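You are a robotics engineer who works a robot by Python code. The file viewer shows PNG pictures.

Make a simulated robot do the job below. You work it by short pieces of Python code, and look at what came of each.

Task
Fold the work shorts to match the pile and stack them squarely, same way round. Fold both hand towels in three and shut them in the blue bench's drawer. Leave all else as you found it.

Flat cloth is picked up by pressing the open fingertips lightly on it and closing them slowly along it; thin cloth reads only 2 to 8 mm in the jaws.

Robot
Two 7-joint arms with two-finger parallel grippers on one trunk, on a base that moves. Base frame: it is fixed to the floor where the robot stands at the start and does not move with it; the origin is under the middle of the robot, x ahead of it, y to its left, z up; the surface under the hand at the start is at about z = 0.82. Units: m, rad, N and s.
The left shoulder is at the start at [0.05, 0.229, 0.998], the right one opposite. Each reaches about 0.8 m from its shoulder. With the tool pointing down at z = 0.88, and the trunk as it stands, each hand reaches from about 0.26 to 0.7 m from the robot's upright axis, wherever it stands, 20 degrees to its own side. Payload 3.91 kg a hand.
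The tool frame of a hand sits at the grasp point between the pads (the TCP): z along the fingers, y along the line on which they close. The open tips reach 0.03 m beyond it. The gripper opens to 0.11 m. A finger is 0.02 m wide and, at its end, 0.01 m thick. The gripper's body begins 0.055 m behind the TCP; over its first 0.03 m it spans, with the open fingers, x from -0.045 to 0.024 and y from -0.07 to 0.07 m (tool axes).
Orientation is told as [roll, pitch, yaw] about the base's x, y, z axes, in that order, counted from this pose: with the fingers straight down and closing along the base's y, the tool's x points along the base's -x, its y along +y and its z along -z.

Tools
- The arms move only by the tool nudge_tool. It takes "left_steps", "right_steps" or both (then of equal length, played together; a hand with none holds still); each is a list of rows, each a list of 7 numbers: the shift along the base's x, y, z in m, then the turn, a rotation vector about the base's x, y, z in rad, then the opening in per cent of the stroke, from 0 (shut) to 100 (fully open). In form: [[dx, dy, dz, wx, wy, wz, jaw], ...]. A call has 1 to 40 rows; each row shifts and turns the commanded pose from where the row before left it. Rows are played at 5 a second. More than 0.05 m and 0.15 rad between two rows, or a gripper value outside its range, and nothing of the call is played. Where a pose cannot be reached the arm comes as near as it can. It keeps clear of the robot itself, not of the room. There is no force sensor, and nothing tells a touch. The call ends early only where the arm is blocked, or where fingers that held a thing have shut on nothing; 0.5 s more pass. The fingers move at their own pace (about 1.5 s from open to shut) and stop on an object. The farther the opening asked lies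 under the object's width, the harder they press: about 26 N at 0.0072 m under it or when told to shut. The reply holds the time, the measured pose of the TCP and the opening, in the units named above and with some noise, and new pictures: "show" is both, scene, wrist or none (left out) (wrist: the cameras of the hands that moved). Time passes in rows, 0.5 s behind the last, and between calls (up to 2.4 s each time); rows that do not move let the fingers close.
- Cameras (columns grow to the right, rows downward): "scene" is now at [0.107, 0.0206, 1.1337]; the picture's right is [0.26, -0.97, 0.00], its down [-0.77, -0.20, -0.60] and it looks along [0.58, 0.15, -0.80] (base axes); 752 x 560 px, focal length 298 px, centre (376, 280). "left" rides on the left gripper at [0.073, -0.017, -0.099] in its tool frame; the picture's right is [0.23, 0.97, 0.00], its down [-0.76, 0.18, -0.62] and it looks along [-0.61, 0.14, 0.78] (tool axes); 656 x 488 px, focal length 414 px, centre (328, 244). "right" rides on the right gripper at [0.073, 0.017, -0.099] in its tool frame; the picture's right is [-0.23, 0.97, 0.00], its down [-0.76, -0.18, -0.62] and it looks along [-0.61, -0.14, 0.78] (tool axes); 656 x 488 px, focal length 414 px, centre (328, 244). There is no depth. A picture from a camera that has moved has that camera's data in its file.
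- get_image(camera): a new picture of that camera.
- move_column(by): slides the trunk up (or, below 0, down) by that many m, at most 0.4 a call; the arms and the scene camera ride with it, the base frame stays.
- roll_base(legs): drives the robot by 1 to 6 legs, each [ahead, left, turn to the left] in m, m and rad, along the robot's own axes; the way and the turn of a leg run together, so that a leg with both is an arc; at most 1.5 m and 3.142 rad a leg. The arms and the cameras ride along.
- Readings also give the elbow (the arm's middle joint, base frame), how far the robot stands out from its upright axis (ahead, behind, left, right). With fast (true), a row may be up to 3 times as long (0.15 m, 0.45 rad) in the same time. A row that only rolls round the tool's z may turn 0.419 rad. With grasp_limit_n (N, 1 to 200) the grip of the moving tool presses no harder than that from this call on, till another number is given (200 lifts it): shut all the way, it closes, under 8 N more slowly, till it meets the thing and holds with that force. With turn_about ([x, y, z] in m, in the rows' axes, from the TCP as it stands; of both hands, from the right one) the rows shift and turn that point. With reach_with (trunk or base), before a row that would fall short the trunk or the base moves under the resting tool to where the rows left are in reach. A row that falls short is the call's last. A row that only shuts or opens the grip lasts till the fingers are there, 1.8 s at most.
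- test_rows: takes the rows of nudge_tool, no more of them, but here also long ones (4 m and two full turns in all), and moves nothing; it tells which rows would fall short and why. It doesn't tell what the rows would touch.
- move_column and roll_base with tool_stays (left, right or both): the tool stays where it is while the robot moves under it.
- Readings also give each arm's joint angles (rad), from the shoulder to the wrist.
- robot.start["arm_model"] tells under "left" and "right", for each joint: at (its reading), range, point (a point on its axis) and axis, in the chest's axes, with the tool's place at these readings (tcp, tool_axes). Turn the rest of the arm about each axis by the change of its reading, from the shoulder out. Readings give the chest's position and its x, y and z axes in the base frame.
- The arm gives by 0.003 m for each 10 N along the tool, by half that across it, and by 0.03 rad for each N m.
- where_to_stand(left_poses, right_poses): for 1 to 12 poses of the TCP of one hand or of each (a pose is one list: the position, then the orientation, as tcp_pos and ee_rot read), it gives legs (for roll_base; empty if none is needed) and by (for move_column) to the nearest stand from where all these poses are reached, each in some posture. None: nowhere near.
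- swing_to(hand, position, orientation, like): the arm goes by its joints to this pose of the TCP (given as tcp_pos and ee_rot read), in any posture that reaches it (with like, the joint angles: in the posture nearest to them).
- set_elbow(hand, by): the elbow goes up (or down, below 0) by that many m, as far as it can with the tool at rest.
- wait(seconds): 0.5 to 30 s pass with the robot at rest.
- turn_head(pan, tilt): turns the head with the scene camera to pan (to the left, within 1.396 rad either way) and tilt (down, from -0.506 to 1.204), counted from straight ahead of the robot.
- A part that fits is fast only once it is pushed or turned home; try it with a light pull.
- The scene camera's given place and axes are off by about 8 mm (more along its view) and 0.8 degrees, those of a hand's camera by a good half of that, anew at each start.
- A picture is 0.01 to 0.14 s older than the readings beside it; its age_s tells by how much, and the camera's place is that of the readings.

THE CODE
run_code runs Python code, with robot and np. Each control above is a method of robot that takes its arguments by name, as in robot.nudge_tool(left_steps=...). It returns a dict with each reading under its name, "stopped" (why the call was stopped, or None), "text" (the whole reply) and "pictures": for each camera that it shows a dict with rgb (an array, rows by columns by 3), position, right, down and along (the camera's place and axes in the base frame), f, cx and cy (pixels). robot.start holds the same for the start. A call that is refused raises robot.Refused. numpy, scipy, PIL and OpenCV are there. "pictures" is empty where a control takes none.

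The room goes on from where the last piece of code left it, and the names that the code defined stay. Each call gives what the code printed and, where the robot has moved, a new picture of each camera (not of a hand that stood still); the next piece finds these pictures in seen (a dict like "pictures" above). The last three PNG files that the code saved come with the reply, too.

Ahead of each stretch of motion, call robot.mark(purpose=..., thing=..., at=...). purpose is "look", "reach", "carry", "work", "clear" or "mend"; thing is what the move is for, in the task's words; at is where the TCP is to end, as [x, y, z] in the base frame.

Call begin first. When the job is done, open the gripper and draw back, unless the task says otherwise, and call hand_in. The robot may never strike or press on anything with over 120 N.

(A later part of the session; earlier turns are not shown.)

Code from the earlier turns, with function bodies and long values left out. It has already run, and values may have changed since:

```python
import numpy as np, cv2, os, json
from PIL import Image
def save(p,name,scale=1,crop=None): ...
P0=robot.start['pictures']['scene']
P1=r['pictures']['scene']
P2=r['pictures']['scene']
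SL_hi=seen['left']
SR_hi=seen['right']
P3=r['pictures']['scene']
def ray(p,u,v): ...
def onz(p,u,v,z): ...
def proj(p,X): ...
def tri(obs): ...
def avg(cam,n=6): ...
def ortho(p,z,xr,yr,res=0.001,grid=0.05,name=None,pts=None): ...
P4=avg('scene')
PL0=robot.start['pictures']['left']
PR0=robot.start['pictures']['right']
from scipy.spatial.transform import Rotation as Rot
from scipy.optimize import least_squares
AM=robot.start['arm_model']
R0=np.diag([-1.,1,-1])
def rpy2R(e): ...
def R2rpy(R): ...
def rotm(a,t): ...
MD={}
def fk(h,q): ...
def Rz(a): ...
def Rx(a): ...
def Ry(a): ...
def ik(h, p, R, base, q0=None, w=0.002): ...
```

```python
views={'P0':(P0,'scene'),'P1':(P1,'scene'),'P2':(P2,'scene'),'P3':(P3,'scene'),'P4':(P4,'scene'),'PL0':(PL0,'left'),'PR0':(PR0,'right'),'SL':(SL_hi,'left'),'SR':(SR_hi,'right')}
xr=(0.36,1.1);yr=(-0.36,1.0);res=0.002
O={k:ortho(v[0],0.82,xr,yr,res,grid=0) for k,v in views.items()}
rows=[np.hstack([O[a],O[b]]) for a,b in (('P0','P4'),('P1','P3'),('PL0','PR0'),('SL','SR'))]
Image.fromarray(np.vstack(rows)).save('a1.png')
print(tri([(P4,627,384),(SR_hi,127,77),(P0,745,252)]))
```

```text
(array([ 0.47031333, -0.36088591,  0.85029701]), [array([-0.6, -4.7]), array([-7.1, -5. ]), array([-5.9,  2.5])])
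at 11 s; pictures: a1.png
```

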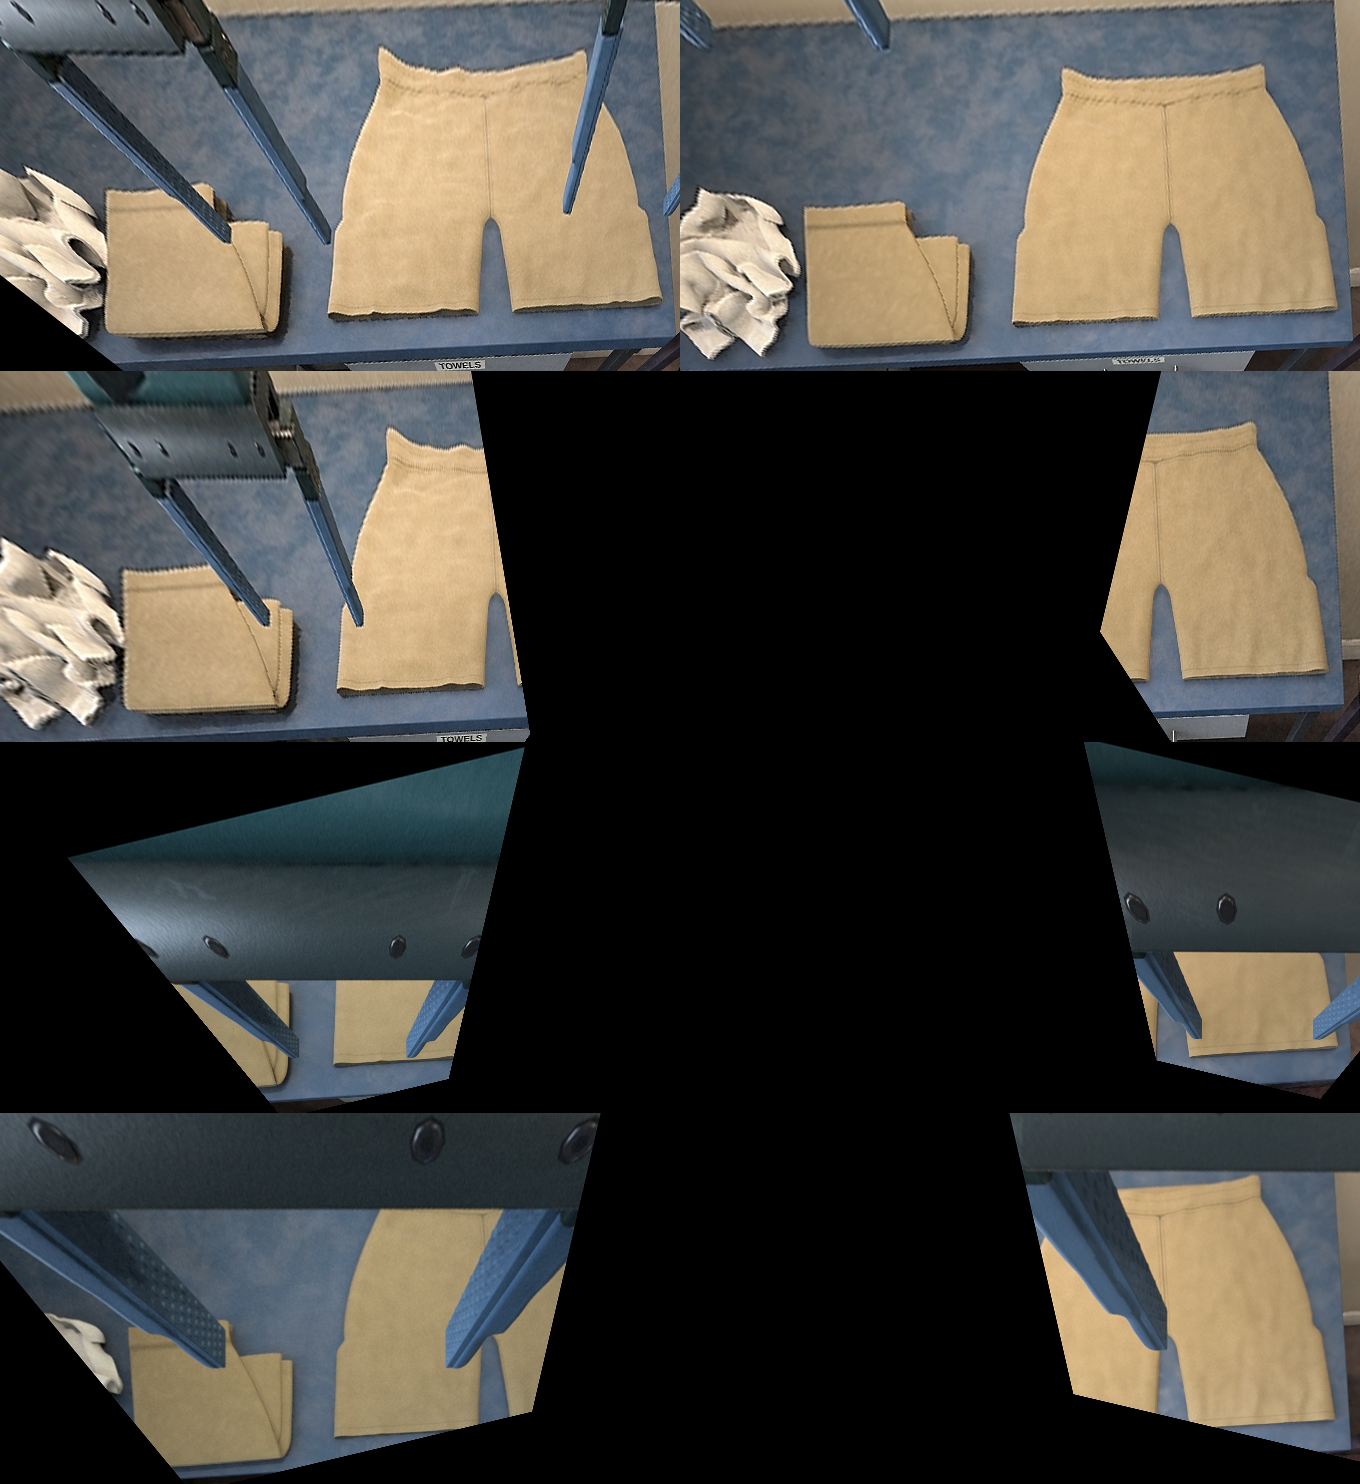

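```python
def hp(im,s1=1.0,s2=8):
    g=np.log(im.astype(np.float32)+10)
    g=g[...,0]*0.6+g[...,1]*0.4
    return cv2.GaussianBlur(g,(0,0),s1)-cv2.GaussianBlur(g,(0,0),s2)
def match(pa,pb,z,xr,yr,res=0.002,hw=16,sr=14,step=14,th=0.72,maskf=None):
    A=ortho(pa,z,xr,yr,res,grid=0);B=ortho(pb,z,xr,yr,res,grid=0)
    a=hp(A);b=hp(B);out=[]
    for r in range(hw+sr,a.shape[0]-hw-sr,step):
        for c in range(hw+sr,a.shape[1]-hw-sr,step):
            pa_=A[r-hw:r+hw+1,c-hw:c+hw+1]
            if pa_.sum(-1).min()<30: continue
            if maskf is not None and not maskf(pa_): continue
            t=a[r-hw:r+hw+1,c-hw:c+hw+1]; s=b[r-hw-sr:r+hw+sr+1,c-hw-sr:c+hw+sr+1]
            m=cv2.matchTemplate(s,t,cv2.TM_CCOEFF_NORMED)
            _,mx,_,(j,i)=cv2.minMaxLoc(m)
            if mx<th or min(i,j)<2 or max(i,j)>2*sr-2: continue
            H=np.array([[m[i+1,j]+m[i-1,j]-2*mx,(m[i+1,j+1]+m[i-1,j-1]-m[i+1,j-1]-m[i-1,j+1])/4],[0,m[i,j+1]+m[i,j-1]-2*mx]]);H[1,0]=H[0,1]
            ev=np.linalg.eigvalsh(-H)
            if ev[0]<0.012: continue
            d=-np.linalg.solve(H,[(m[i+1,j]-m[i-1,j])/2,(m[i,j+1]-m[i,j-1])/2])
            Xa=[xr[1]-r*res,yr[1]-c*res,z];Xb=[xr[1]-(r+i-sr+d[0])*res,yr[1]-(c+j-sr+d[1])*res,z]
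            out.append((proj(pa,Xa),proj(pb,Xb),mx,Xa))
    return out
blue=lambda q:(q[...,2].astype(int)-q[...,0]>-5).mean()>0.98 and q.std((0,1)).max()<14
M=[]
for a,b in (('P4','P0'),('P4','P1'),('P4','P2'),('P4','P3'),('P4','SL'),('P4','SR'),('P4','PL0'),('P4','PR0'),('P0','PL0'),('P0','PR0'),('P1','P0'),('SL','PL0'),('SR','PR0')):
    m=match(views[a][0],views[b][0],0.82,(0.33,1.1),(-0.38,1.2),hw=13,step=9,maskf=blue,th=0.68)
    print(a,b,len(m))
    M+=[(a,b,u,v) for u,v,_,_ in m]
ims=[]
for p in (P0,P4):
    for h in ('left','right'):
        pass
save(P4,'a1.png',6,(190,120,330,200)); save(P4,'a2.png',6,(520,160,700,240))
```

```text
P4 P0 482
P4 P1 310
P4 P2 381
P4 P3 35
P4 SL 162
P4 SR 30
P4 PL0 7
P4 PR0 0
P0 PL0 2
P0 PR0 0
P1 P0 105
SL PL0 5
SR PR0 0
at 11 s; pictures: a1.png, a2.png
```

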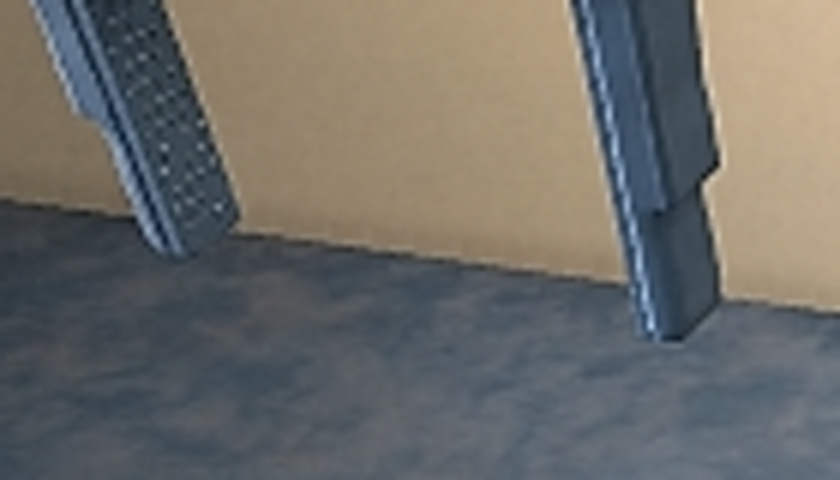

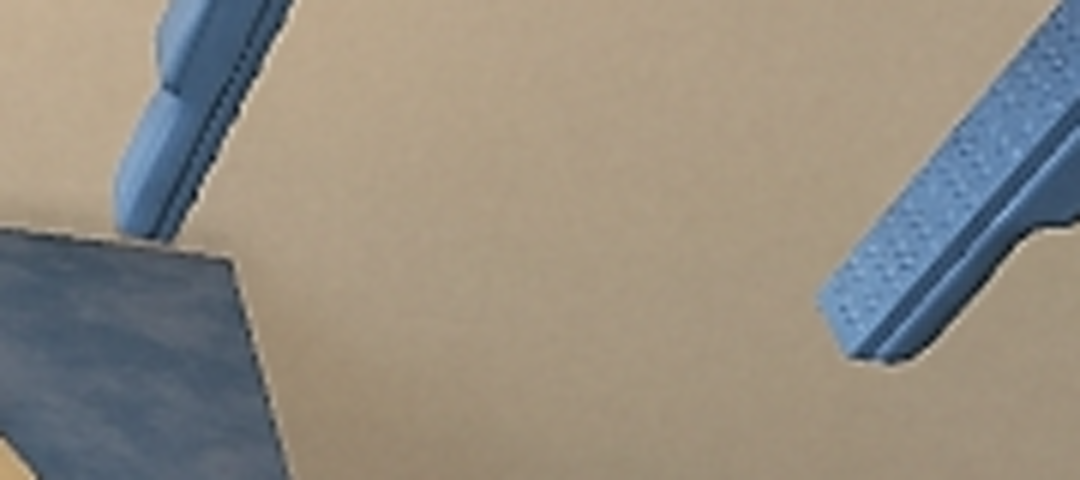

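```python
CAL={k:np.zeros(6) for k in ('scene','left','right')}
def corr(p,cam,c=None):
    c=CAL[cam] if c is None else c
    A=np.array([p['right'],p['down'],p['along']]).T
    U,_,V=np.linalg.svd(A);A=U@V
    A2=A@Rot.from_rotvec(c[:3]).as_matrix()
    q=dict(p);q['position']=np.array(p['position'])+A@c[3:];q['right'],q['down'],q['along']=A2.T
    return q
def onzv(p,uv,z):
    uv=np.atleast_2d(uv)
    d=np.array(p['along'])+np.outer((uv[:,0]-p['cx'])/p['f'],p['right'])+np.outer((uv[:,1]-p['cy'])/p['f'],p['down'])
    o=np.array(p['position']);return o+d*((z-o[2])/d[:,2])[:,None]
TL=(np.array([0.4274,0.2807,1.2275]),rpy2R([-0.002,0.002,0.005]));TR=(np.array([0.4662,-0.1238,1.2248]),rpy2R([0,0.007,-0.002]))
tip=lambda T,x,y:T[0]+T[1]@[x,y,0.03]
known=[('P4',tip(TL,.01,.055),(220.9,162.1),1.5),('P4',tip(TL,-.01,.055),(229.6,156.3),1.5),('P4',tip(TL,.01,-.055),(296.3,176.3),1.5),
('P4',tip(TR,.01,.055),(547.6,199.9),2),('P4',tip(TR,.01,-.055),(660.9,219.3),2),('P4',tip(TR,-.01,-.055),(655.4,209.6),2),
('SR',tip(TR,.01,-.055),(142,191),3),('SR',tip(TR,-.01,-.055),(167,234),3),('SR',tip(TR,.01,.055),(476,120),3),('SR',tip(TR,-.01,.055),(476,173),3),
('SL',tip(TL,.01,-.055),(167,115),3),('SL',tip(TL,-.01,-.055),(167,166),3),('SL',tip(TL,.01,.055),(489,186),3),('SL',tip(TL,-.01,.055),(466,232),3)]
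free=[[('P0',248.5,187),('P4',295,308),('PL0',401,146),('SL',369,42)],[('P0',679,247),('P4',590,371),('PR0',66,186),('SR',180,70)],[('P0',466,222),('P4',446,342),('PR0',521,46)],[('P0',543,96),('P4',514.5,219),('SR',375,322)],[('P0',720,292),('P4',613,408),('SR',129,19)]]
G={}
for a,b,u,v in M: G.setdefault((a,b),[]).append(np.r_[u,v])
G={k:np.array(v) for k,v in G.items()}
def resid(x,verbose=False):
    c={'scene':x[0:6],'left':x[6:12],'right':x[12:18]};z=x[18]
    V={k:corr(v[0],v[1],c[v[1]]) for k,v in views.items()}
    r=[]
    for (a,b),m in G.items():
        Xa=onzv(V[a],m[:,:2],z);Xb=onzv(V[b],m[:,2:],z)
        e=(Xa-Xb)[:,:2]
        if verbose: print(a,b,np.round(np.median(e,0)*1000,1),np.round(np.median(abs(e),0)*1000,1))
        r.append(e.ravel()/0.0015*min(1,np.sqrt(25/len(m))))
    for k,X,uv,s in known:
        e=proj(V[k],X)-uv
        if verbose: print(k,np.round(e,1))
        r.append(e/s)
    for obs in free:
        X,_=tri([(V[k],u,v) for k,u,v in obs]); e=np.concatenate([proj(V[k],X)-[u,v] for k,u,v in obs])
        if verbose: print(np.round(X,4),np.round(e,1))
        r.append(e/1.2)
    r.append(x[:18]/np.r_[[0.01]*3,[0.006]*3,[0.006]*3,[0.003]*3,[0.006]*3,[0.003]*3])
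    return np.concatenate(r)
s=least_squares(resid,np.r_[np.zeros(18),0.82],loss='soft_l1',x_scale=0.01)
print(np.round(s.x,4));resid(s.x,True)
CAL={'scene':s.x[:6],'left':s.x[6:12],'right':s.x[12:18]};ZT=s.x[18]
```

```text
[ 1.140e-02 -1.030e-02 -1.650e-02  4.400e-03  2.500e-03  1.470e-02
 -2.400e-03  8.200e-03 -3.400e-03 -1.300e-03  5.000e-04  6.000e-03
 -7.400e-03  9.000e-04 -8.700e-03  7.200e-03 -1.600e-03  7.400e-03
  8.195e-01]
P4 P0 [0.2 0.4] [0.7 0.8]
P4 P1 [0.1 0.4] [0.7 0.7]
P4 P2 [0.2 0.3] [0.5 0.4]
P4 P3 [-0.1  0.5] [0.4 0.9]
P4 SL [ 0.  -0.4] [0.5 0.6]
P4 SR [-0.1  0.1] [0.5 0.3]
P4 PL0 [-0.6  2.4] [11.8  2.4]
P0 PL0 [4.  1.5] [5.1 4.8]
P1 P0 [0.4 0. ] [0.7 0.7]
SL PL0 [ 0.1 -4.8] [8.6 4.8]
P4 [ 0.4 -1.3]
P4 [ 1.  -2.1]
P4 [-0.4 -2.5]
P4 [-2.3  1.7]
P4 [-4.4  1.2]
P4 [-4.1  0.5]
SR [ 4.1 -4.6]
SR [ 5.4 -2.2]
SR [-0.4 -1.5]
SR [-0.3  2. ]
SL [ 0.3 -0. ]
SL [0.4 4.9]
SL [2.5 0.3]
SL [ 0.5 -1.2]
[0.4556 0.3318 0.8272] [-0.7  1.2 -0.7 -0.9 -1.6 -0.6 -1.8  0.4]
[ 0.4954 -0.2973  0.8307] [-0.2  0.2 -0.7  0.5 -1.5  3.1  0.2 -0.3]
[ 0.4734 -0.018   0.8267] [ 0.4 -0.6 -0.5  0.5 -1.   1.3]
[ 0.9714 -0.1495  0.8275] [-0.2 -0.1 -0.1 -0.  -0.5 -0.1]
[ 0.437  -0.3332  0.8205] [ 0.2 -0.4 -0.8  0.2 -0.8  0.4]
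at 11 s; pictures: none, as the robot has not moved
```

```python
C=lambda p,cam='scene':corr(p,cam)
V={k:corr(v[0],v[1]) for k,v in views.items()}
for nm,obs in {
 'pile NL':[('P1',334.5,213.5),('P4',145,283),('P0',29,161)],
 'pile FL':[('P1',410,191),('P4',210,219.5),('P0',138,99)],
 'pile NR':[('P1',410,263),('P4',244.5,306),('P0',177,182),('SL',470,29),('PL0',594,127)],
 'pile hem top':[('P1',478,236),('P4',287.5,250.5),('P0',240,128),('SL',408,186)],
 'pile hem low':[('P1',481.5,242.5),('P4',292,256.5),('P0',248,134),('SL',396,176)],
 'handle L':[('P0',330,285),('P4',349,379)],
 'handle R':[('P0',429,303),('P4',418,397)],
 'dark corner':[('P0',141,234),('P4',214,332),('P1',364,283)],
 'cart corner':[('P4',627,384),('SR',127,77),('P0',745,252)],
 'drawer BL':[('P0',253,266),('P4',291.5,355.5),('P1',430,352)],
 'drawer BR':[('P0',528,315),('P4',492,404),('P3',256,461)],
 }.items():
    X,e=tri([(V[k],u,v) for k,u,v in obs]); print(nm,np.round(X,3),e)
ortho(V['P4'],0.827,(0.35,1.05),(-0.4,0.45),res=0.0007,name='a1.png')
a=ortho(V['P4'],0.845,(0.35,0.75),(0.35,0.8),res=0.0007);b=ortho(V['SL'],0.845,(0.35,0.75),(0.35,0.8),res=0.0007)
c=ortho(V['P1'],0.845,(0.35,0.75),(0.35,0.8),res=0.0007);d=ortho(V['P2'],0.845,(0.35,0.75),(0.35,0.8),res=0.0007)
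Image.fromarray(np.vstack([np.hstack([a,b]),np.hstack([c,d])])).save('a2.png')
```

```text
pile NL [0.394 0.691 0.85 ] [array([-0.2, -0.3]), array([ 0.4, -0.1]), array([0.1, 0.4])]
pile FL [0.659 0.721 0.842] [array([0.7, 0.2]), array([ 0. , -0.2]), array([-1.1,  0.3])]
pile NR [0.414 0.429 0.844] [array([ 0.8, -0.7]), array([ 1. , -0.2]), array([-2.6,  2. ]), array([-1. , -0.3]), array([0.3, 2.9])]
pile hem top [0.612 0.436 0.838] [array([-0.2, -0.5]), array([-0.4,  0.3]), array([0.6, 0.3]), array([-0.6,  0.3])]
pile hem low [0.603 0.417 0.833] [array([-0. , -0.1]), array([ 0.2, -0.5]), array([-0.3,  0.6]), array([-0.3, -0.4])]
handle L [0.369 0.167 0.736] [array([-0.,  0.]), array([ 0., -0.])]
handle R [0.378 0.009 0.738] [array([-0.7, -0.2]), array([0.5, 0.2])]
dark corner [0.371 0.525 0.752] [array([-1.1, -0. ]), array([-0. , -0.3]), array([0.5, 0.6])]
cart corner [ 0.484 -0.352  0.847] [array([ 0.4, -1.9]), array([-2. , -2.1]), array([-2.5,  1.3])]
drawer BL [0.396 0.334 0.698] [array([0.1, 0.2]), array([0.6, 0.1]), array([-0.6, -0.7])]
drawer BR [ 0.429 -0.153  0.697] [array([-0.5, -0.6]), array([-0.3,  1.1]), array([-0.2, -1. ])]
at 11 s; pictures: a1.png, a2.png
```

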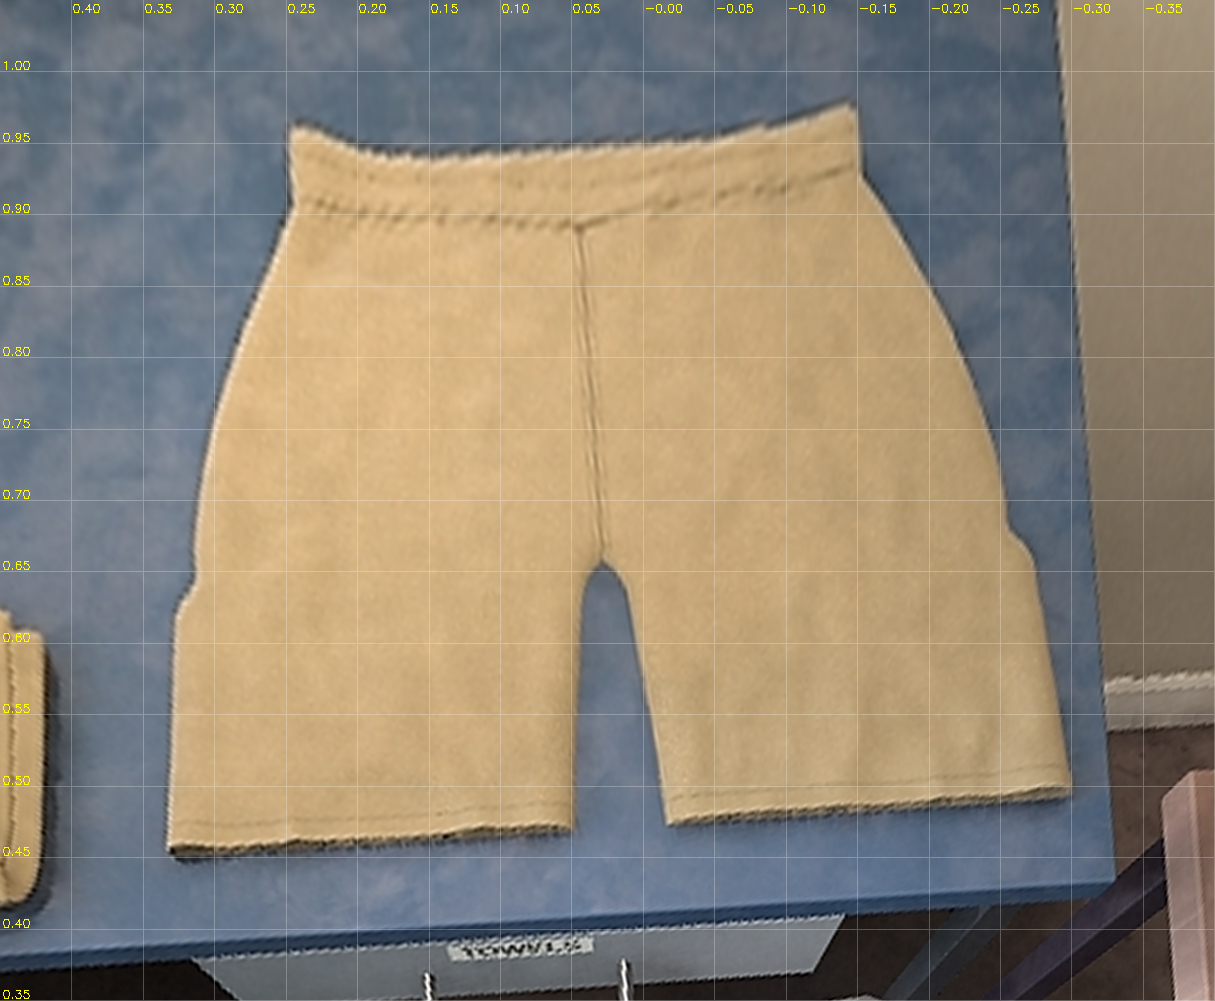

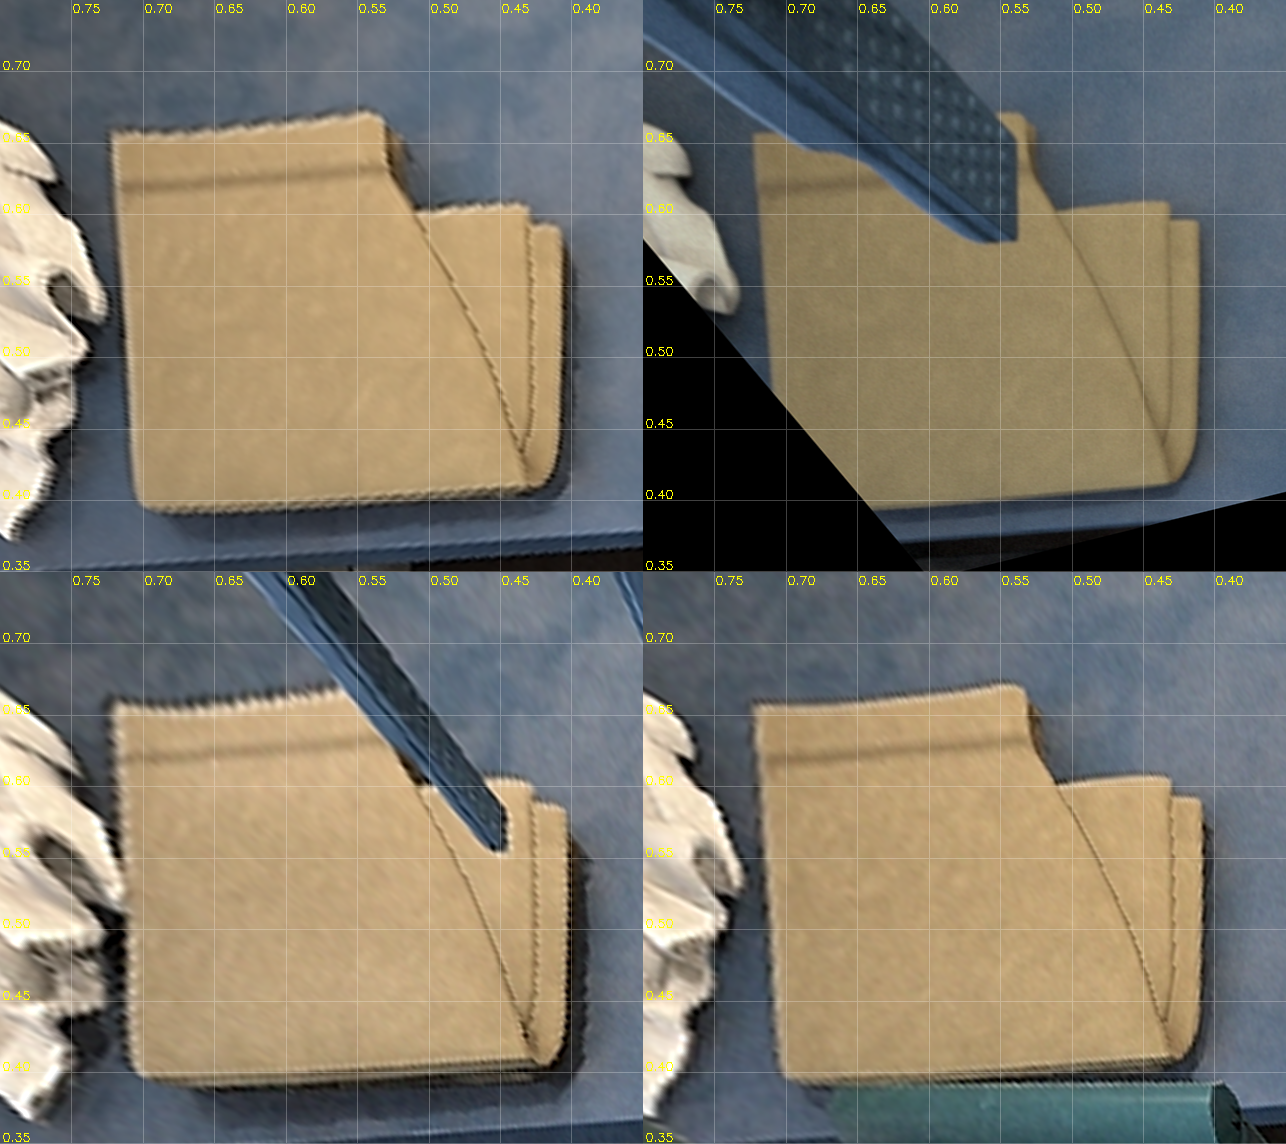

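```python
def probe(x,y,hd,z=1.25):
    B=Rz(hd);c=np.array([x,y,z]);L=[];Rr=[]
    for az in (-0.1,0.8,1.57,2.0):
        for sgn,lst in ((1,L),(-1,Rr)):
            w=np.array([0.05+0.57*np.cos(az),sgn*(0.229+0.57*np.sin(az)),-0.19])
            p=B@w+c; lst.append(list(p)+[0,0,hd+sgn*az*0.7])
    r=robot.where_to_stand(left_poses=L,right_poses=Rr)
    return r.get('legs'),r.get('by')
import time
for s in [(0.225,-0.075,0),(0.225,-0.075,-0.262),(0.225,0,-0.262),(0.225,0,-0.524),(0.225,-0.15,0),(0.225,0.225,-0.262),(0.225,0.3,0),(0.15,0.225,0.785),(0.075,0.225,0.785),(0,-0.075,0),(0,-0.15,0),(0,0,1.57),(0,0,0.785)]:
    t=time.time();print(s,probe(*s),round(time.time()-t,1))
```

```text
(0.225, -0.075, 0) (None, None) 0.1
(0.225, -0.075, -0.262) (None, None) 0.1
(0.225, 0, -0.262) (None, None) 0.1
(0.225, 0, -0.524) (None, None) 0.3
(0.225, -0.15, 0) (None, None) 0.1
(0.225, 0.225, -0.262) (None, None) 0.1
(0.225, 0.3, 0) (None, None) 0.1
(0.15, 0.225, 0.785) (None, None) 0.1
(0.075, 0.225, 0.785) (None, None) 0.1
(0, -0.075, 0) ([[0.0, -0.075, 0.0]], 0.0) 0.1
(0, -0.15, 0) (None, None) 0.1
(0, 0, 1.57) ([[0.0, 0.0, 1.571]], 0.0) 0.1
(0, 0, 0.785) (None, None) 0.1
at 11 s; pictures: scene
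```

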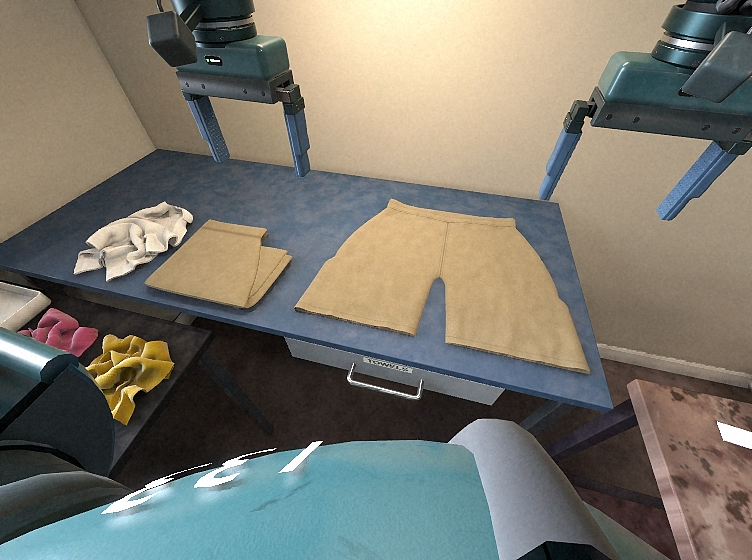

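```python
def probe(x,y,hd,z=1.057,rr=0.55):
    B=Rz(hd);c=np.array([x,y,z]);L=[];Rr=[]
    for az in (-0.1,0.8,1.57):
        for sgn,lst in ((1,L),(-1,Rr)):
            w=np.array([0.05+rr*np.cos(az),sgn*(0.229+rr*np.sin(az)),-0.1])
            p=B@w+c; lst.append(list(p)+[0,0,hd+sgn*az*0.7])
    r=robot.where_to_stand(left_poses=L,right_poses=Rr)
    return r.get('legs'),r.get('by')
for s in [(0.225,-0.075,0),(0.225,-0.075,-0.262),(0.225,0,-0.262),(0.225,0,-0.524),(0.15,-0.075,-0.262),(0.15,-0.075,-0.524),(0.15,0,-0.524),(0.225,-0.15,0),(0.225,0.225,-0.262),(0.225,0.3,0),(0.15,0.3,0),(0.15,0.225,0.524),(0.15,0.225,1.047),(0.075,0.225,0.524),(0,-0.15,0),(0,0,0.785)]:
    print(s,probe(*s))
print(robot.where_to_stand(left_poses=[[0.935,-0.13,0.85,0,-0.6,0]],right_poses=[[0.525,-0.27,0.86,0.4,0,0]])['text'])
print(robot.where_to_stand(left_poses=[[0.91,0.22,0.85,0,-0.6,0]],right_poses=[[0.49,0.3,0.85,0,0,0]])['text'])
```

```text
(0.225, -0.075, 0) ([[0.225, -0.075, 0.0]], -0.2)
(0.225, -0.075, -0.262) (None, None)
(0.225, 0, -0.262) (None, None)
(0.225, 0, -0.524) (None, None)
(0.15, -0.075, -0.262) ([[0.15, -0.075, 0.0], [0.0, 0.0, -0.262]], -0.2)
(0.15, -0.075, -0.524) ([[0.15, -0.075, 0.0], [0.0, 0.0, -0.524]], -0.2)
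(0.15, 0, -0.524) ([[0.15, 0.0, 0.0], [0.0, 0.0, -0.524]], -0.2)
(0.225, -0.15, 0) (None, None)
(0.225, 0.225, -0.262) (None, None)
(0.225, 0.3, 0) (None, None)
(0.15, 0.3, 0) (None, None)
(0.15, 0.225, 0.524) ([[0.15, 0.225, 0.0], [0.0, 0.0, 0.524]], -0.2)
(0.15, 0.225, 1.047) (None, None)
(0.075, 0.225, 0.524) ([[0.075, 0.225, 0.0], [0.0, 0.0, 0.524]], -0.1)
(0, -0.15, 0) (None, None)
(0, 0, 0.785) (None, None)
legs: [[0.15, -0.075, 0.0], [0.0, 0.0, -0.524]]
by: -0.2
legs: [[0.225, 0.15, 0.0]]
by: -0.2
at 11 s; pictures: scene
```

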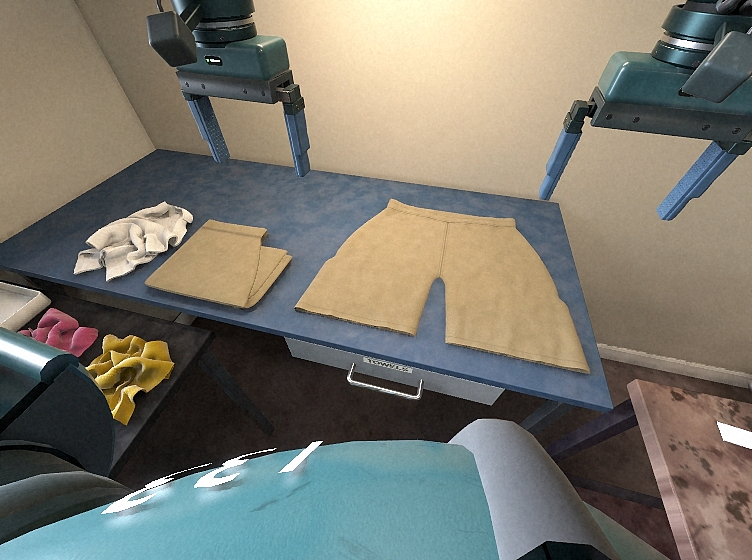

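```python
from scipy.spatial.transform import Slerp
from scipy.interpolate import PchipInterpolator
ST={}
def upd(r,sync=()):
    ST.update({k:v for k,v in r.items() if k not in('pictures','text')})
    for h in sync:
        CMD[h]=[np.array(r[h+'_tcp_pos']),rpy2R(r[h+'_ee_rot']),CMD[h][2] if h in CMD else 100]
CMD={}
def base(): 
    b=ST['robot x, y, heading'];c=ST['chest position'];return (c[0],c[1],b[2],c[2])
def show(hs=('left','right')):
    for h in hs:
        p=np.array(ST[h+'_tcp_pos']);R=rpy2R(ST[h+'_ee_rot'])
        print(h,p,'rot',ST[h+'_ee_rot'],'w',ST[h+'_width'],'err mm',np.round((p-CMD[h][0])*1000,1),'rerr',np.round(Rot.from_matrix(R@CMD[h][1].T).as_rotvec(),3),'elb',ST[h+'_elbow'],'q',ST[h+'_joint angles'])
    print('base',np.round(base(),3),'out',ST['stands out'],'t',ST['t'],'stopped',ST['stopped'])
def O3(roll=0,pitch=0,yaw=0): return rpy2R([roll,pitch,yaw])
def plan(h,wps,n=None,v=0.035,w=0.12,start=None,ease=True):
    # wps: list of (p,R,jaw); None keeps the previous value. Smooth path from the commanded pose.
    cur=list(start or CMD[h]);K=[cur]
    for q in wps:
        q=list(q)+[None]*(3-len(q))
        K.append([K[-1][0] if q[0] is None else np.array(q[0],float),K[-1][1] if q[1] is None else q[1],K[-1][2] if q[2] is None else q[2]])
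    d=[max(np.linalg.norm(b[0]-a[0])/v,Rot.from_matrix(b[1]@a[1].T).magnitude()/w,0.3) for a,b in zip(K,K[1:])]
    s=np.r_[0,np.cumsum(d)]
    if n is None: n=int(np.ceil(s[-1]*(1.25 if ease else 1)))
    t=np.arange(1,n+1)/n
    if ease: t=t-0.25*np.sin(2*np.pi*t)/(2*np.pi)
    t=np.clip(t*s[-1],0,s[-1])
    P=PchipInterpolator(s,np.array([k[0] for k in K]))(t);Rs=Slerp(s,Rot.from_matrix([k[1] for k in K]))(t).as_matrix();J=np.interp(t,s,[k[2] for k in K])
    return [[P[i],Rs[i],float(J[i])] for i in range(n)]
def torows(h,S):
    rows=[];a=CMD[h]
    for b in S:
        rows.append([float(x) for x in np.r_[b[0]-a[0],Rot.from_matrix(b[1]@a[1].T).as_rotvec(),np.clip(b[2],0,100)]]);a=b
    return rows
def pad(left,right):
    D={h:list(S) for h,S in (('left',left),('right',right)) if S}
    n=max(len(S) for S in D.values())
    for S in D.values(): S+= [S[-1]]*(n-len(S))
    return D,n
def test(left=None,right=None):
    D,n=pad(left,right);idx=list(range(n)) if n<=40 else list(np.linspace(0,n-1,40).round().astype(int))
    r=robot.test_rows(**{h+'_steps':torows(h,[S[i] for i in idx]) for h,S in D.items()});print('TEST',n,r['text']);return r
def play(left=None,right=None,**kw):
    D,n=pad(left,right)
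    for h,S in D.items():
        a=np.array(torows(h,S));assert np.linalg.norm(a[:,:3],axis=1).max()<=0.05 and np.linalg.norm(a[:,3:6],axis=1).max()<=0.15,(h,np.linalg.norm(a[:,:3],axis=1).max(),np.linalg.norm(a[:,3:6],axis=1).max())
    for i in range(0,n,40):
        r=robot.nudge_tool(**{h+'_steps':torows(h,S[i:i+40]) for h,S in D.items()},**kw)
        for h,S in D.items(): CMD[h]=list(S[i:i+40][-1])
        upd(r)
        if r['stopped']:
            print('STOPPED',r['text']);upd(r,sync=list(D));break
    return r
def segd(a,b,c,d):
    t=np.linspace(0,1,25)[:,None];A=a+(b-a)*t;B=c+(d-c)*t
    return np.linalg.norm(A[:,None]-B[None],axis=2).min()
def check(bs,L,Rr,qL=None,qR=None):
    out={}
    for h,T,q0 in (('left',L,qL),('right',Rr,qR)):
        q,e,pts=ik(h,T[0],T[1],bs,q0);out[h]=(q,e,[pts[1],pts[3],pts[5],np.array(T[0])-0.06*T[1][:,2]])
        print(' ',h,'err',round(e,4),'q',np.round(q,2),'elb',np.round(pts[3],2),'S-W',round(np.linalg.norm(pts[5]-pts[1]),3))
    a=out['left'][2];b=out['right'][2]
    print('  min dist',round(min(segd(a[i],a[i+1],b[j],b[j+1]) for i in range(3) for j in range(3)),3))
    return out['left'][0],out['right'][0]
A=(0.2,0.15,-0.12,1.08);B=(0.16,-0.06,-0.5,1.08)
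q=check(A,([0.82,0.50,1.0],O3(0,-0.5,0.1)),([0.49,0.305,0.85],O3(0,0,0.0)))
q=check(A,([0.91,0.215,0.853],O3(0,-0.6,0.06)),([0.50,0.12,0.96],O3(0.1,0,0.03)),*q)
q=check(A,([0.915,0.10,0.97],O3(0,-0.65,0.06)),([0.51,-0.02,1.02],O3(0.2,0,0.06)),*q)
q=check(B,([0.915,0.10,0.97],O3(0,-0.65,0.06)),([0.51,-0.02,1.02],O3(0.2,0,0.06)),*q)
q=check(B,([0.925,-0.12,0.862],O3(0.25,-0.6,0.06)),([0.525,-0.265,0.865],O3(0.5,0,0.12)),*q)
```

```text
left err 0.0 q [ 2.08  1.07 -2.01  1.49  1.51 -1.19  0.64] elb [0.46 0.61 1.15] S-W 0.476
  right err 0.0 q [ 1.62 -0.36 -1.73  1.5  -1.51  1.4  -1.41] elb [0.52 0.01 1.09] S-W 0.473
  min dist 0.218
  left err 0.0 q [ 1.64  0.27 -2.    1.    1.31 -0.92  1.11] elb [0.59 0.4  1.09] S-W 0.555
  right err 0.0 q [ 1.76  0.33 -1.5   2.09 -1.35  1.49 -1.52] elb [ 0.5  -0.2   1.14] S-W 0.341
  min dist 0.273
  left err 0.0 q [ 1.75 -0.08 -1.89  0.61  1.42 -1.11  0.97] elb [0.57 0.29 1.13] S-W 0.594
  right err 0.0 q [ 1.78  0.85 -1.33  2.18 -1.16  1.62 -1.93] elb [ 0.41 -0.33  1.13] S-W 0.317
  min dist 0.288
  left err 0.0 q [ 1.95  1.12 -1.97  1.42  1.22 -1.12  0.95] elb [0.57 0.29 1.13] S-W 0.489
  right err 0.0 q [ 1.85 -0.27 -1.41  1.4  -1.24  1.51 -1.99] elb [ 0.39 -0.33  1.16] S-W 0.492
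  min dist 0.233
  left err 0.0001 q [ 1.58  0.28 -1.98  0.65  1.24 -1.23  1.16] elb [0.61 0.03 1.08] S-W 0.591
  right err 0.0 q [ 1.4   0.45 -1.49  1.62 -1.29  1.33 -2.65] elb [ 0.29 -0.52  1.03] S-W 0.45
  min dist 0.315
at 11 s; pictures: none, as the robot has not moved
```

```python
robot.mark(purpose="reach",thing="work shorts",at=[0.49,0.305,0.85])
r=robot.roll_base(legs=[[0.205,0.17,0.0]]);upd(r,('left','right'));show()
r=robot.move_column(by=-0.17);upd(r,('left','right'));show()
r=robot.turn_head(pan=0.0,tilt=0.85);upd(r)
Q=C(avg('scene',4))
ortho(Q,0.827,(0.35,1.05),(-0.4,0.45),res=0.001,name='a1.png',pts=[(0.455,0.333),(0.494,-0.298),(0.962,0.247),(0.977,-0.147),(0.657,0.029)])
```

```text
left [0.6213 0.4397 1.2275] rot [-0.002, 0.002, 0.003] w 0.11 err mm [0. 0. 0.] rerr [0. 0. 0.] elb [0.3981, 0.635, 1.3672] q [2.229, 0.976, -1.904, 1.785, 1.97, -1.714, 0.782]
right [0.6596 0.0347 1.2246] rot [0.0, 0.007, -0.003] w 0.11 err mm [0. 0. 0.] rerr [0. 0. 0.] elb [0.4962, -0.2119, 1.3661] q [1.983, 0.541, -1.641, 1.574, -1.21, 1.714, -2.091]
base [ 0.193  0.16  -0.004  1.257] out [0.52, 0.3, 0.54, 0.44] t 18.4 stopped stopped in leg 1: the robot was blocked; the commanded pose is now the measured one
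left [0.6211 0.4399 1.0584] rot [-0.002, 0.002, 0.002] w 0.11 err mm [0. 0. 0.] rerr [0. 0. 0.] elb [0.3981, 0.6348, 1.198] q [2.231, 0.976, -1.904, 1.784, 1.97, -1.714, 0.78]
right [0.6593 0.0346 1.0554] rot [0.0, 0.007, -0.003] w 0.11 err mm [0. 0. 0.] rerr [0. 0. 0.] elb [0.4959, -0.212, 1.1959] q [1.981, 0.541, -1.637, 1.574, -1.211, 1.716, -2.091]
base [ 0.193  0.16  -0.004  1.087] out [0.52, 0.3, 0.54, 0.44] t 21.0 stopped None
at 22 s; pictures: scene, right, left, a1.png
```

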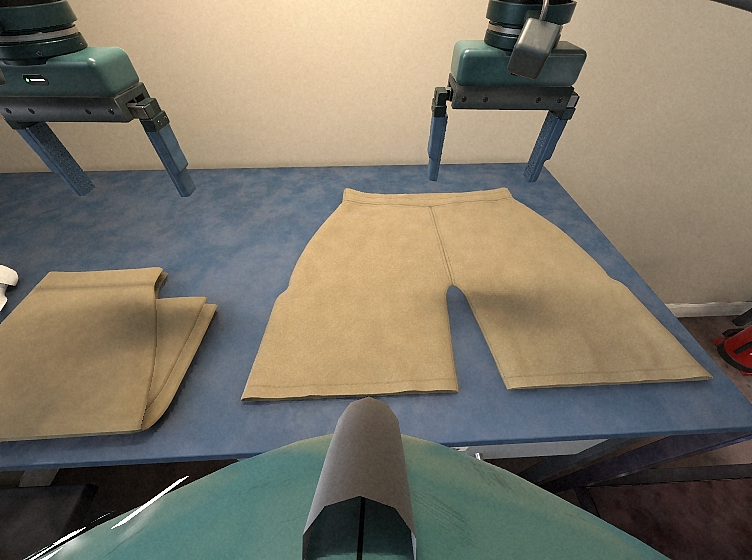

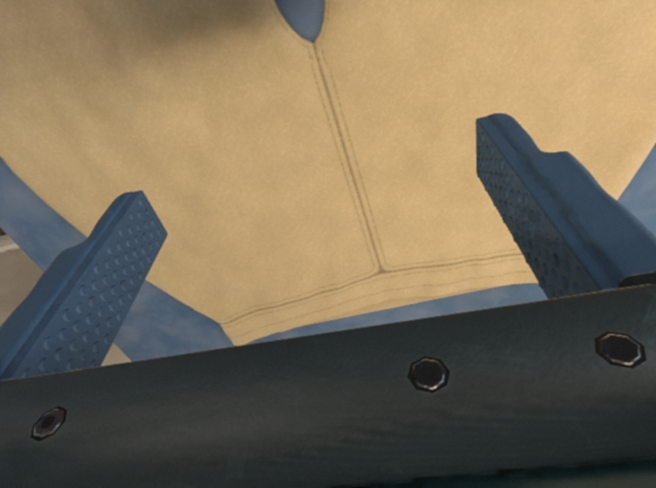

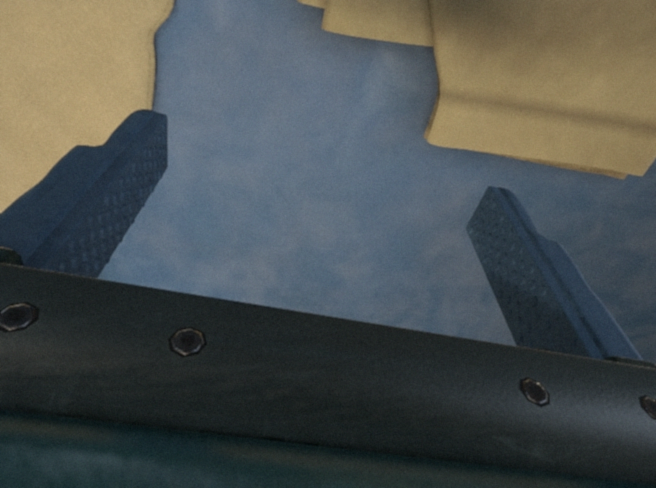

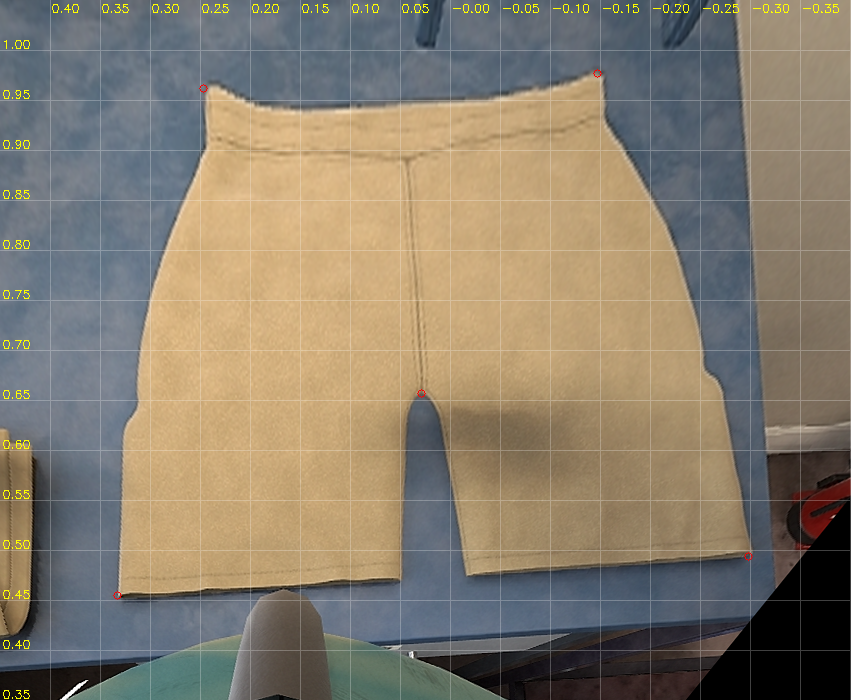

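```python
SL_=plan('left',[([0.78,0.44,0.98],O3(0,-0.6,0.06),50)],n=16)
SR_=plan('right',[([0.56,0.20,0.99],O3(0,0,0),65),([0.487,0.297,0.885],O3(0,0,0.02),50)],n=16)
r=test(SL_,SR_)
```

```text
TEST 16 every row is in reach
at 22 s; pictures: scene
```

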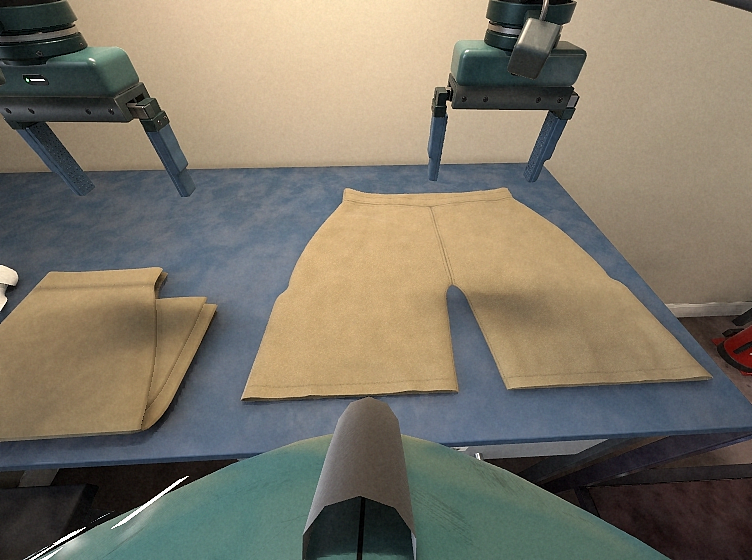

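```python
robot.mark(purpose="reach",thing="work shorts (left hem corner)",at=[0.487,0.297,0.853])
r=play(SL_,SR_);show()
W=C(avg('right',3),'right')
ortho(W,0.827,(0.42,0.58),(0.22,0.40),res=0.0003,grid=0.01,name='a1.png')
```

```text
left [0.7804 0.4395 0.9792] rot [0.0, -0.598, 0.059] w 0.0551 err mm [ 0.4 -0.5 -0.8] rerr [-0.     0.002 -0.001] elb [0.4382, 0.6191, 1.1608] q [1.974, 0.897, -1.965, 1.691, 1.335, -1.075, 0.937]
right [0.4874 0.2971 0.8845] rot [-0.002, 0.002, 0.016] w 0.0541 err mm [ 0.4  0.1 -0.5] rerr [-0.002  0.002 -0.004] elb [0.5371, 0.0099, 1.1478] q [1.789, -0.197, -1.775, 1.662, -1.37, 1.312, -1.349]
base [ 0.193  0.16  -0.004  1.087] out [0.61, 0.3, 0.53, 0.3] t 26.1 stopped None
at 26 s; pictures: scene, right, left, a1.png
```

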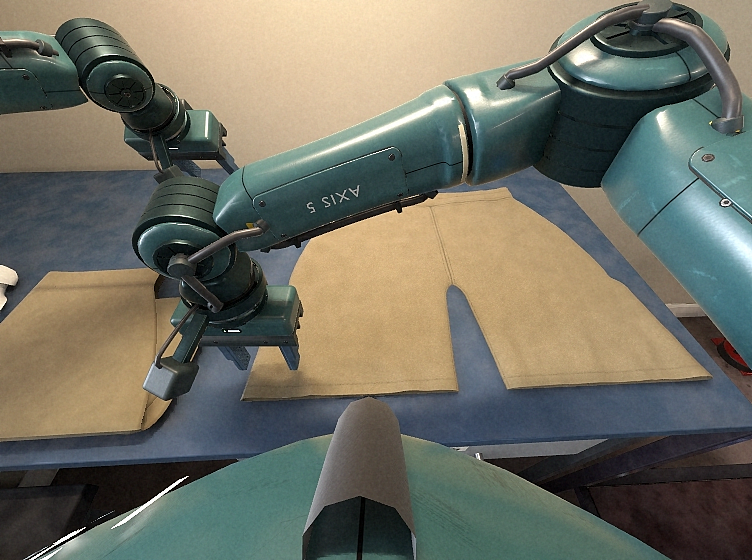

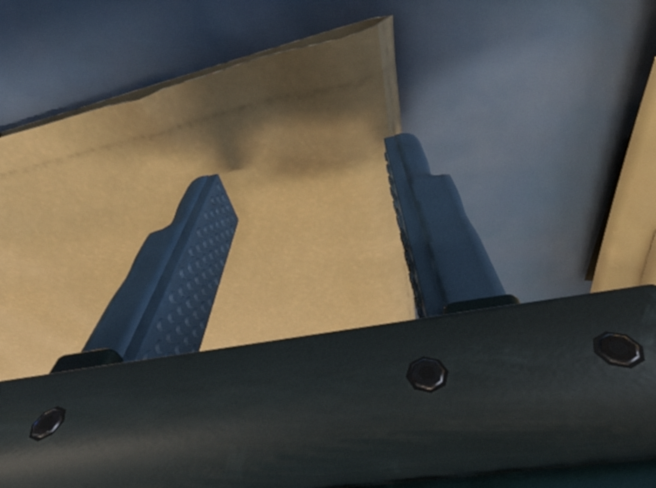

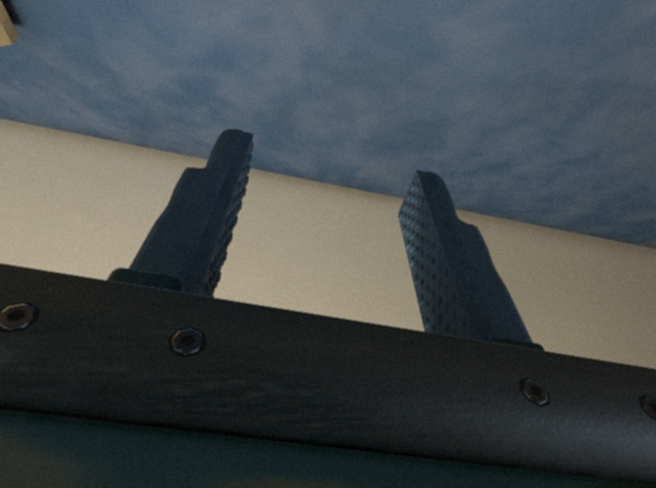

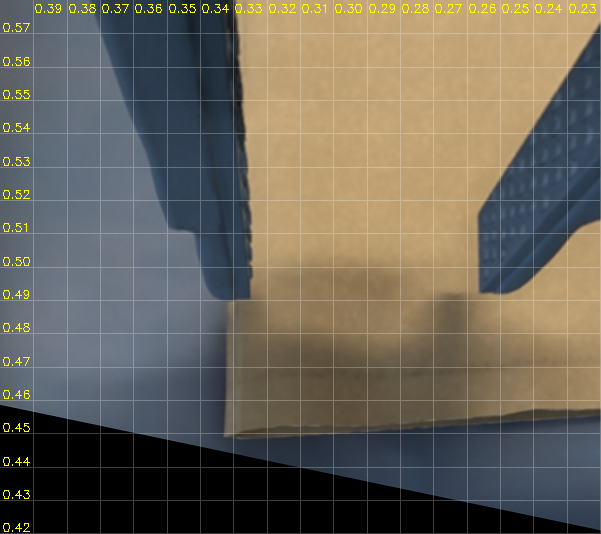

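```python
R_=CMD['right'][1]
S=[[np.array([0.485,0.297,z]),R_,50] for z in (0.873,0.863,0.857,0.853,0.853)]
r=play(right=S);show(['right'])
```

```text
right [0.4846 0.2971 0.8525] rot [-0.002, 0.002, 0.014] w 0.0541 err mm [-0.4  0.1 -0.5] rerr [-0.002  0.002 -0.006] elb [0.538, 0.015, 1.131] q [1.738, -0.215, -1.834, 1.658, -1.424, 1.262, -1.33]
base [ 0.193  0.16  -0.004  1.087] out [0.61, 0.3, 0.53, 0.3] t 27.2 stopped None
at 27 s; pictures: scene, right
```

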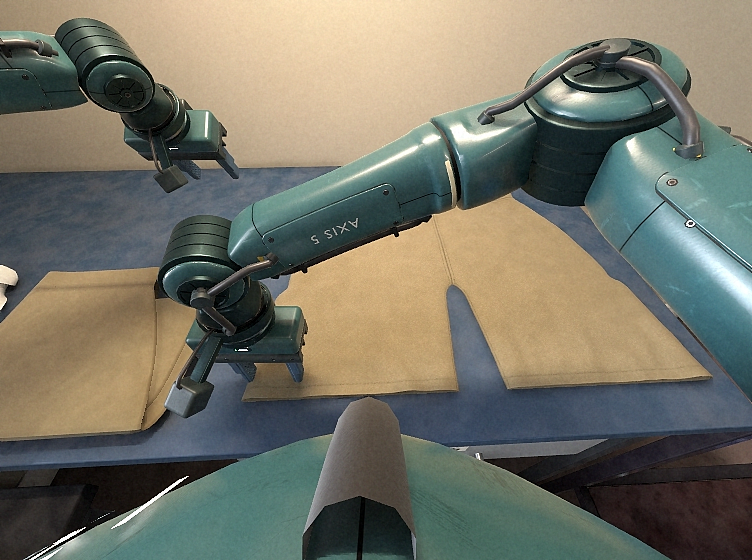

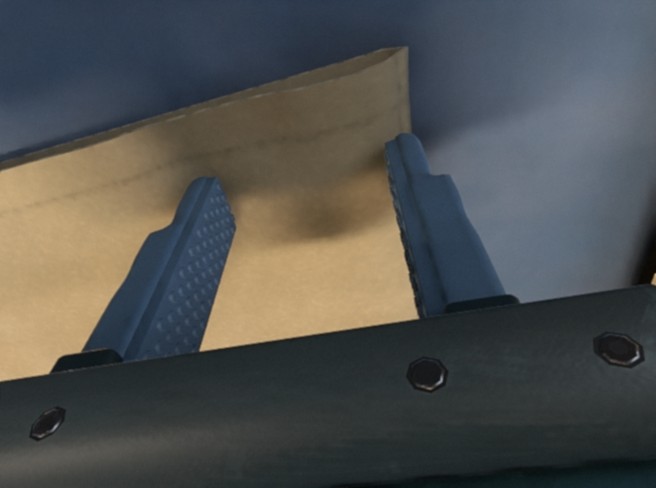

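```python
S=[[np.array([0.485,0.297,z]),R_,50] for z in (0.850,)]
r=play(right=S);show(['right'])
```

```text
right [0.4846 0.2971 0.852 ] rot [-0.002, 0.002, 0.014] w 0.0541 err mm [-0.4  0.1  2. ] rerr [-0.002  0.002 -0.006] elb [0.538, 0.015, 1.131] q [1.737, -0.216, -1.836, 1.656, -1.426, 1.262, -1.33]
base [ 0.193  0.16  -0.004  1.087] out [0.61, 0.3, 0.53, 0.3] t 27.6 stopped None
at 28 s; pictures: scene
```

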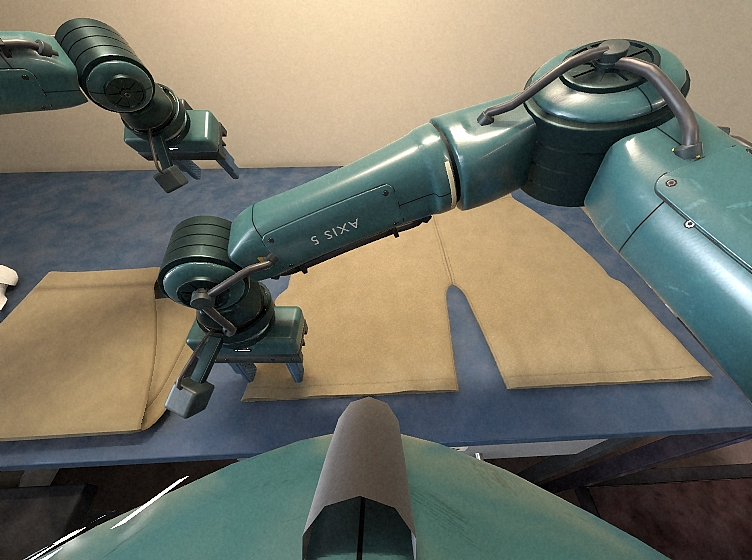

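```python
def pinch(h,shift=(0,0,0),n=8,lift=0.0):
    p,R,j=CMD[h];S=[]
    for i in range(1,n+1):
        f=i/n;S.append([p+np.array(shift)*f+np.array([0,0,lift*f]),R,j*(1-f)])
    return S+[S[-1]]*2
robot.mark(purpose="work",thing="work shorts (pinch the left hem corner)",at=[0.485,0.277,0.85])
r=play(right=pinch('right',(0,-0.02,0)));show(['right'])
```

```text
right [0.4854 0.2783 0.8522] rot [0.009, 0.002, 0.021] w 0.0107 err mm [0.4 1.3 2.2] rerr [0.009 0.002 0.001] elb [0.5432, -0.004, 1.1341] q [1.744, -0.152, -1.843, 1.735, -1.443, 1.244, -1.323]
base [ 0.193  0.16  -0.004  1.087] out [0.61, 0.3, 0.53, 0.3] t 29.7 stopped None
at 30 s; pictures: scene, right
```

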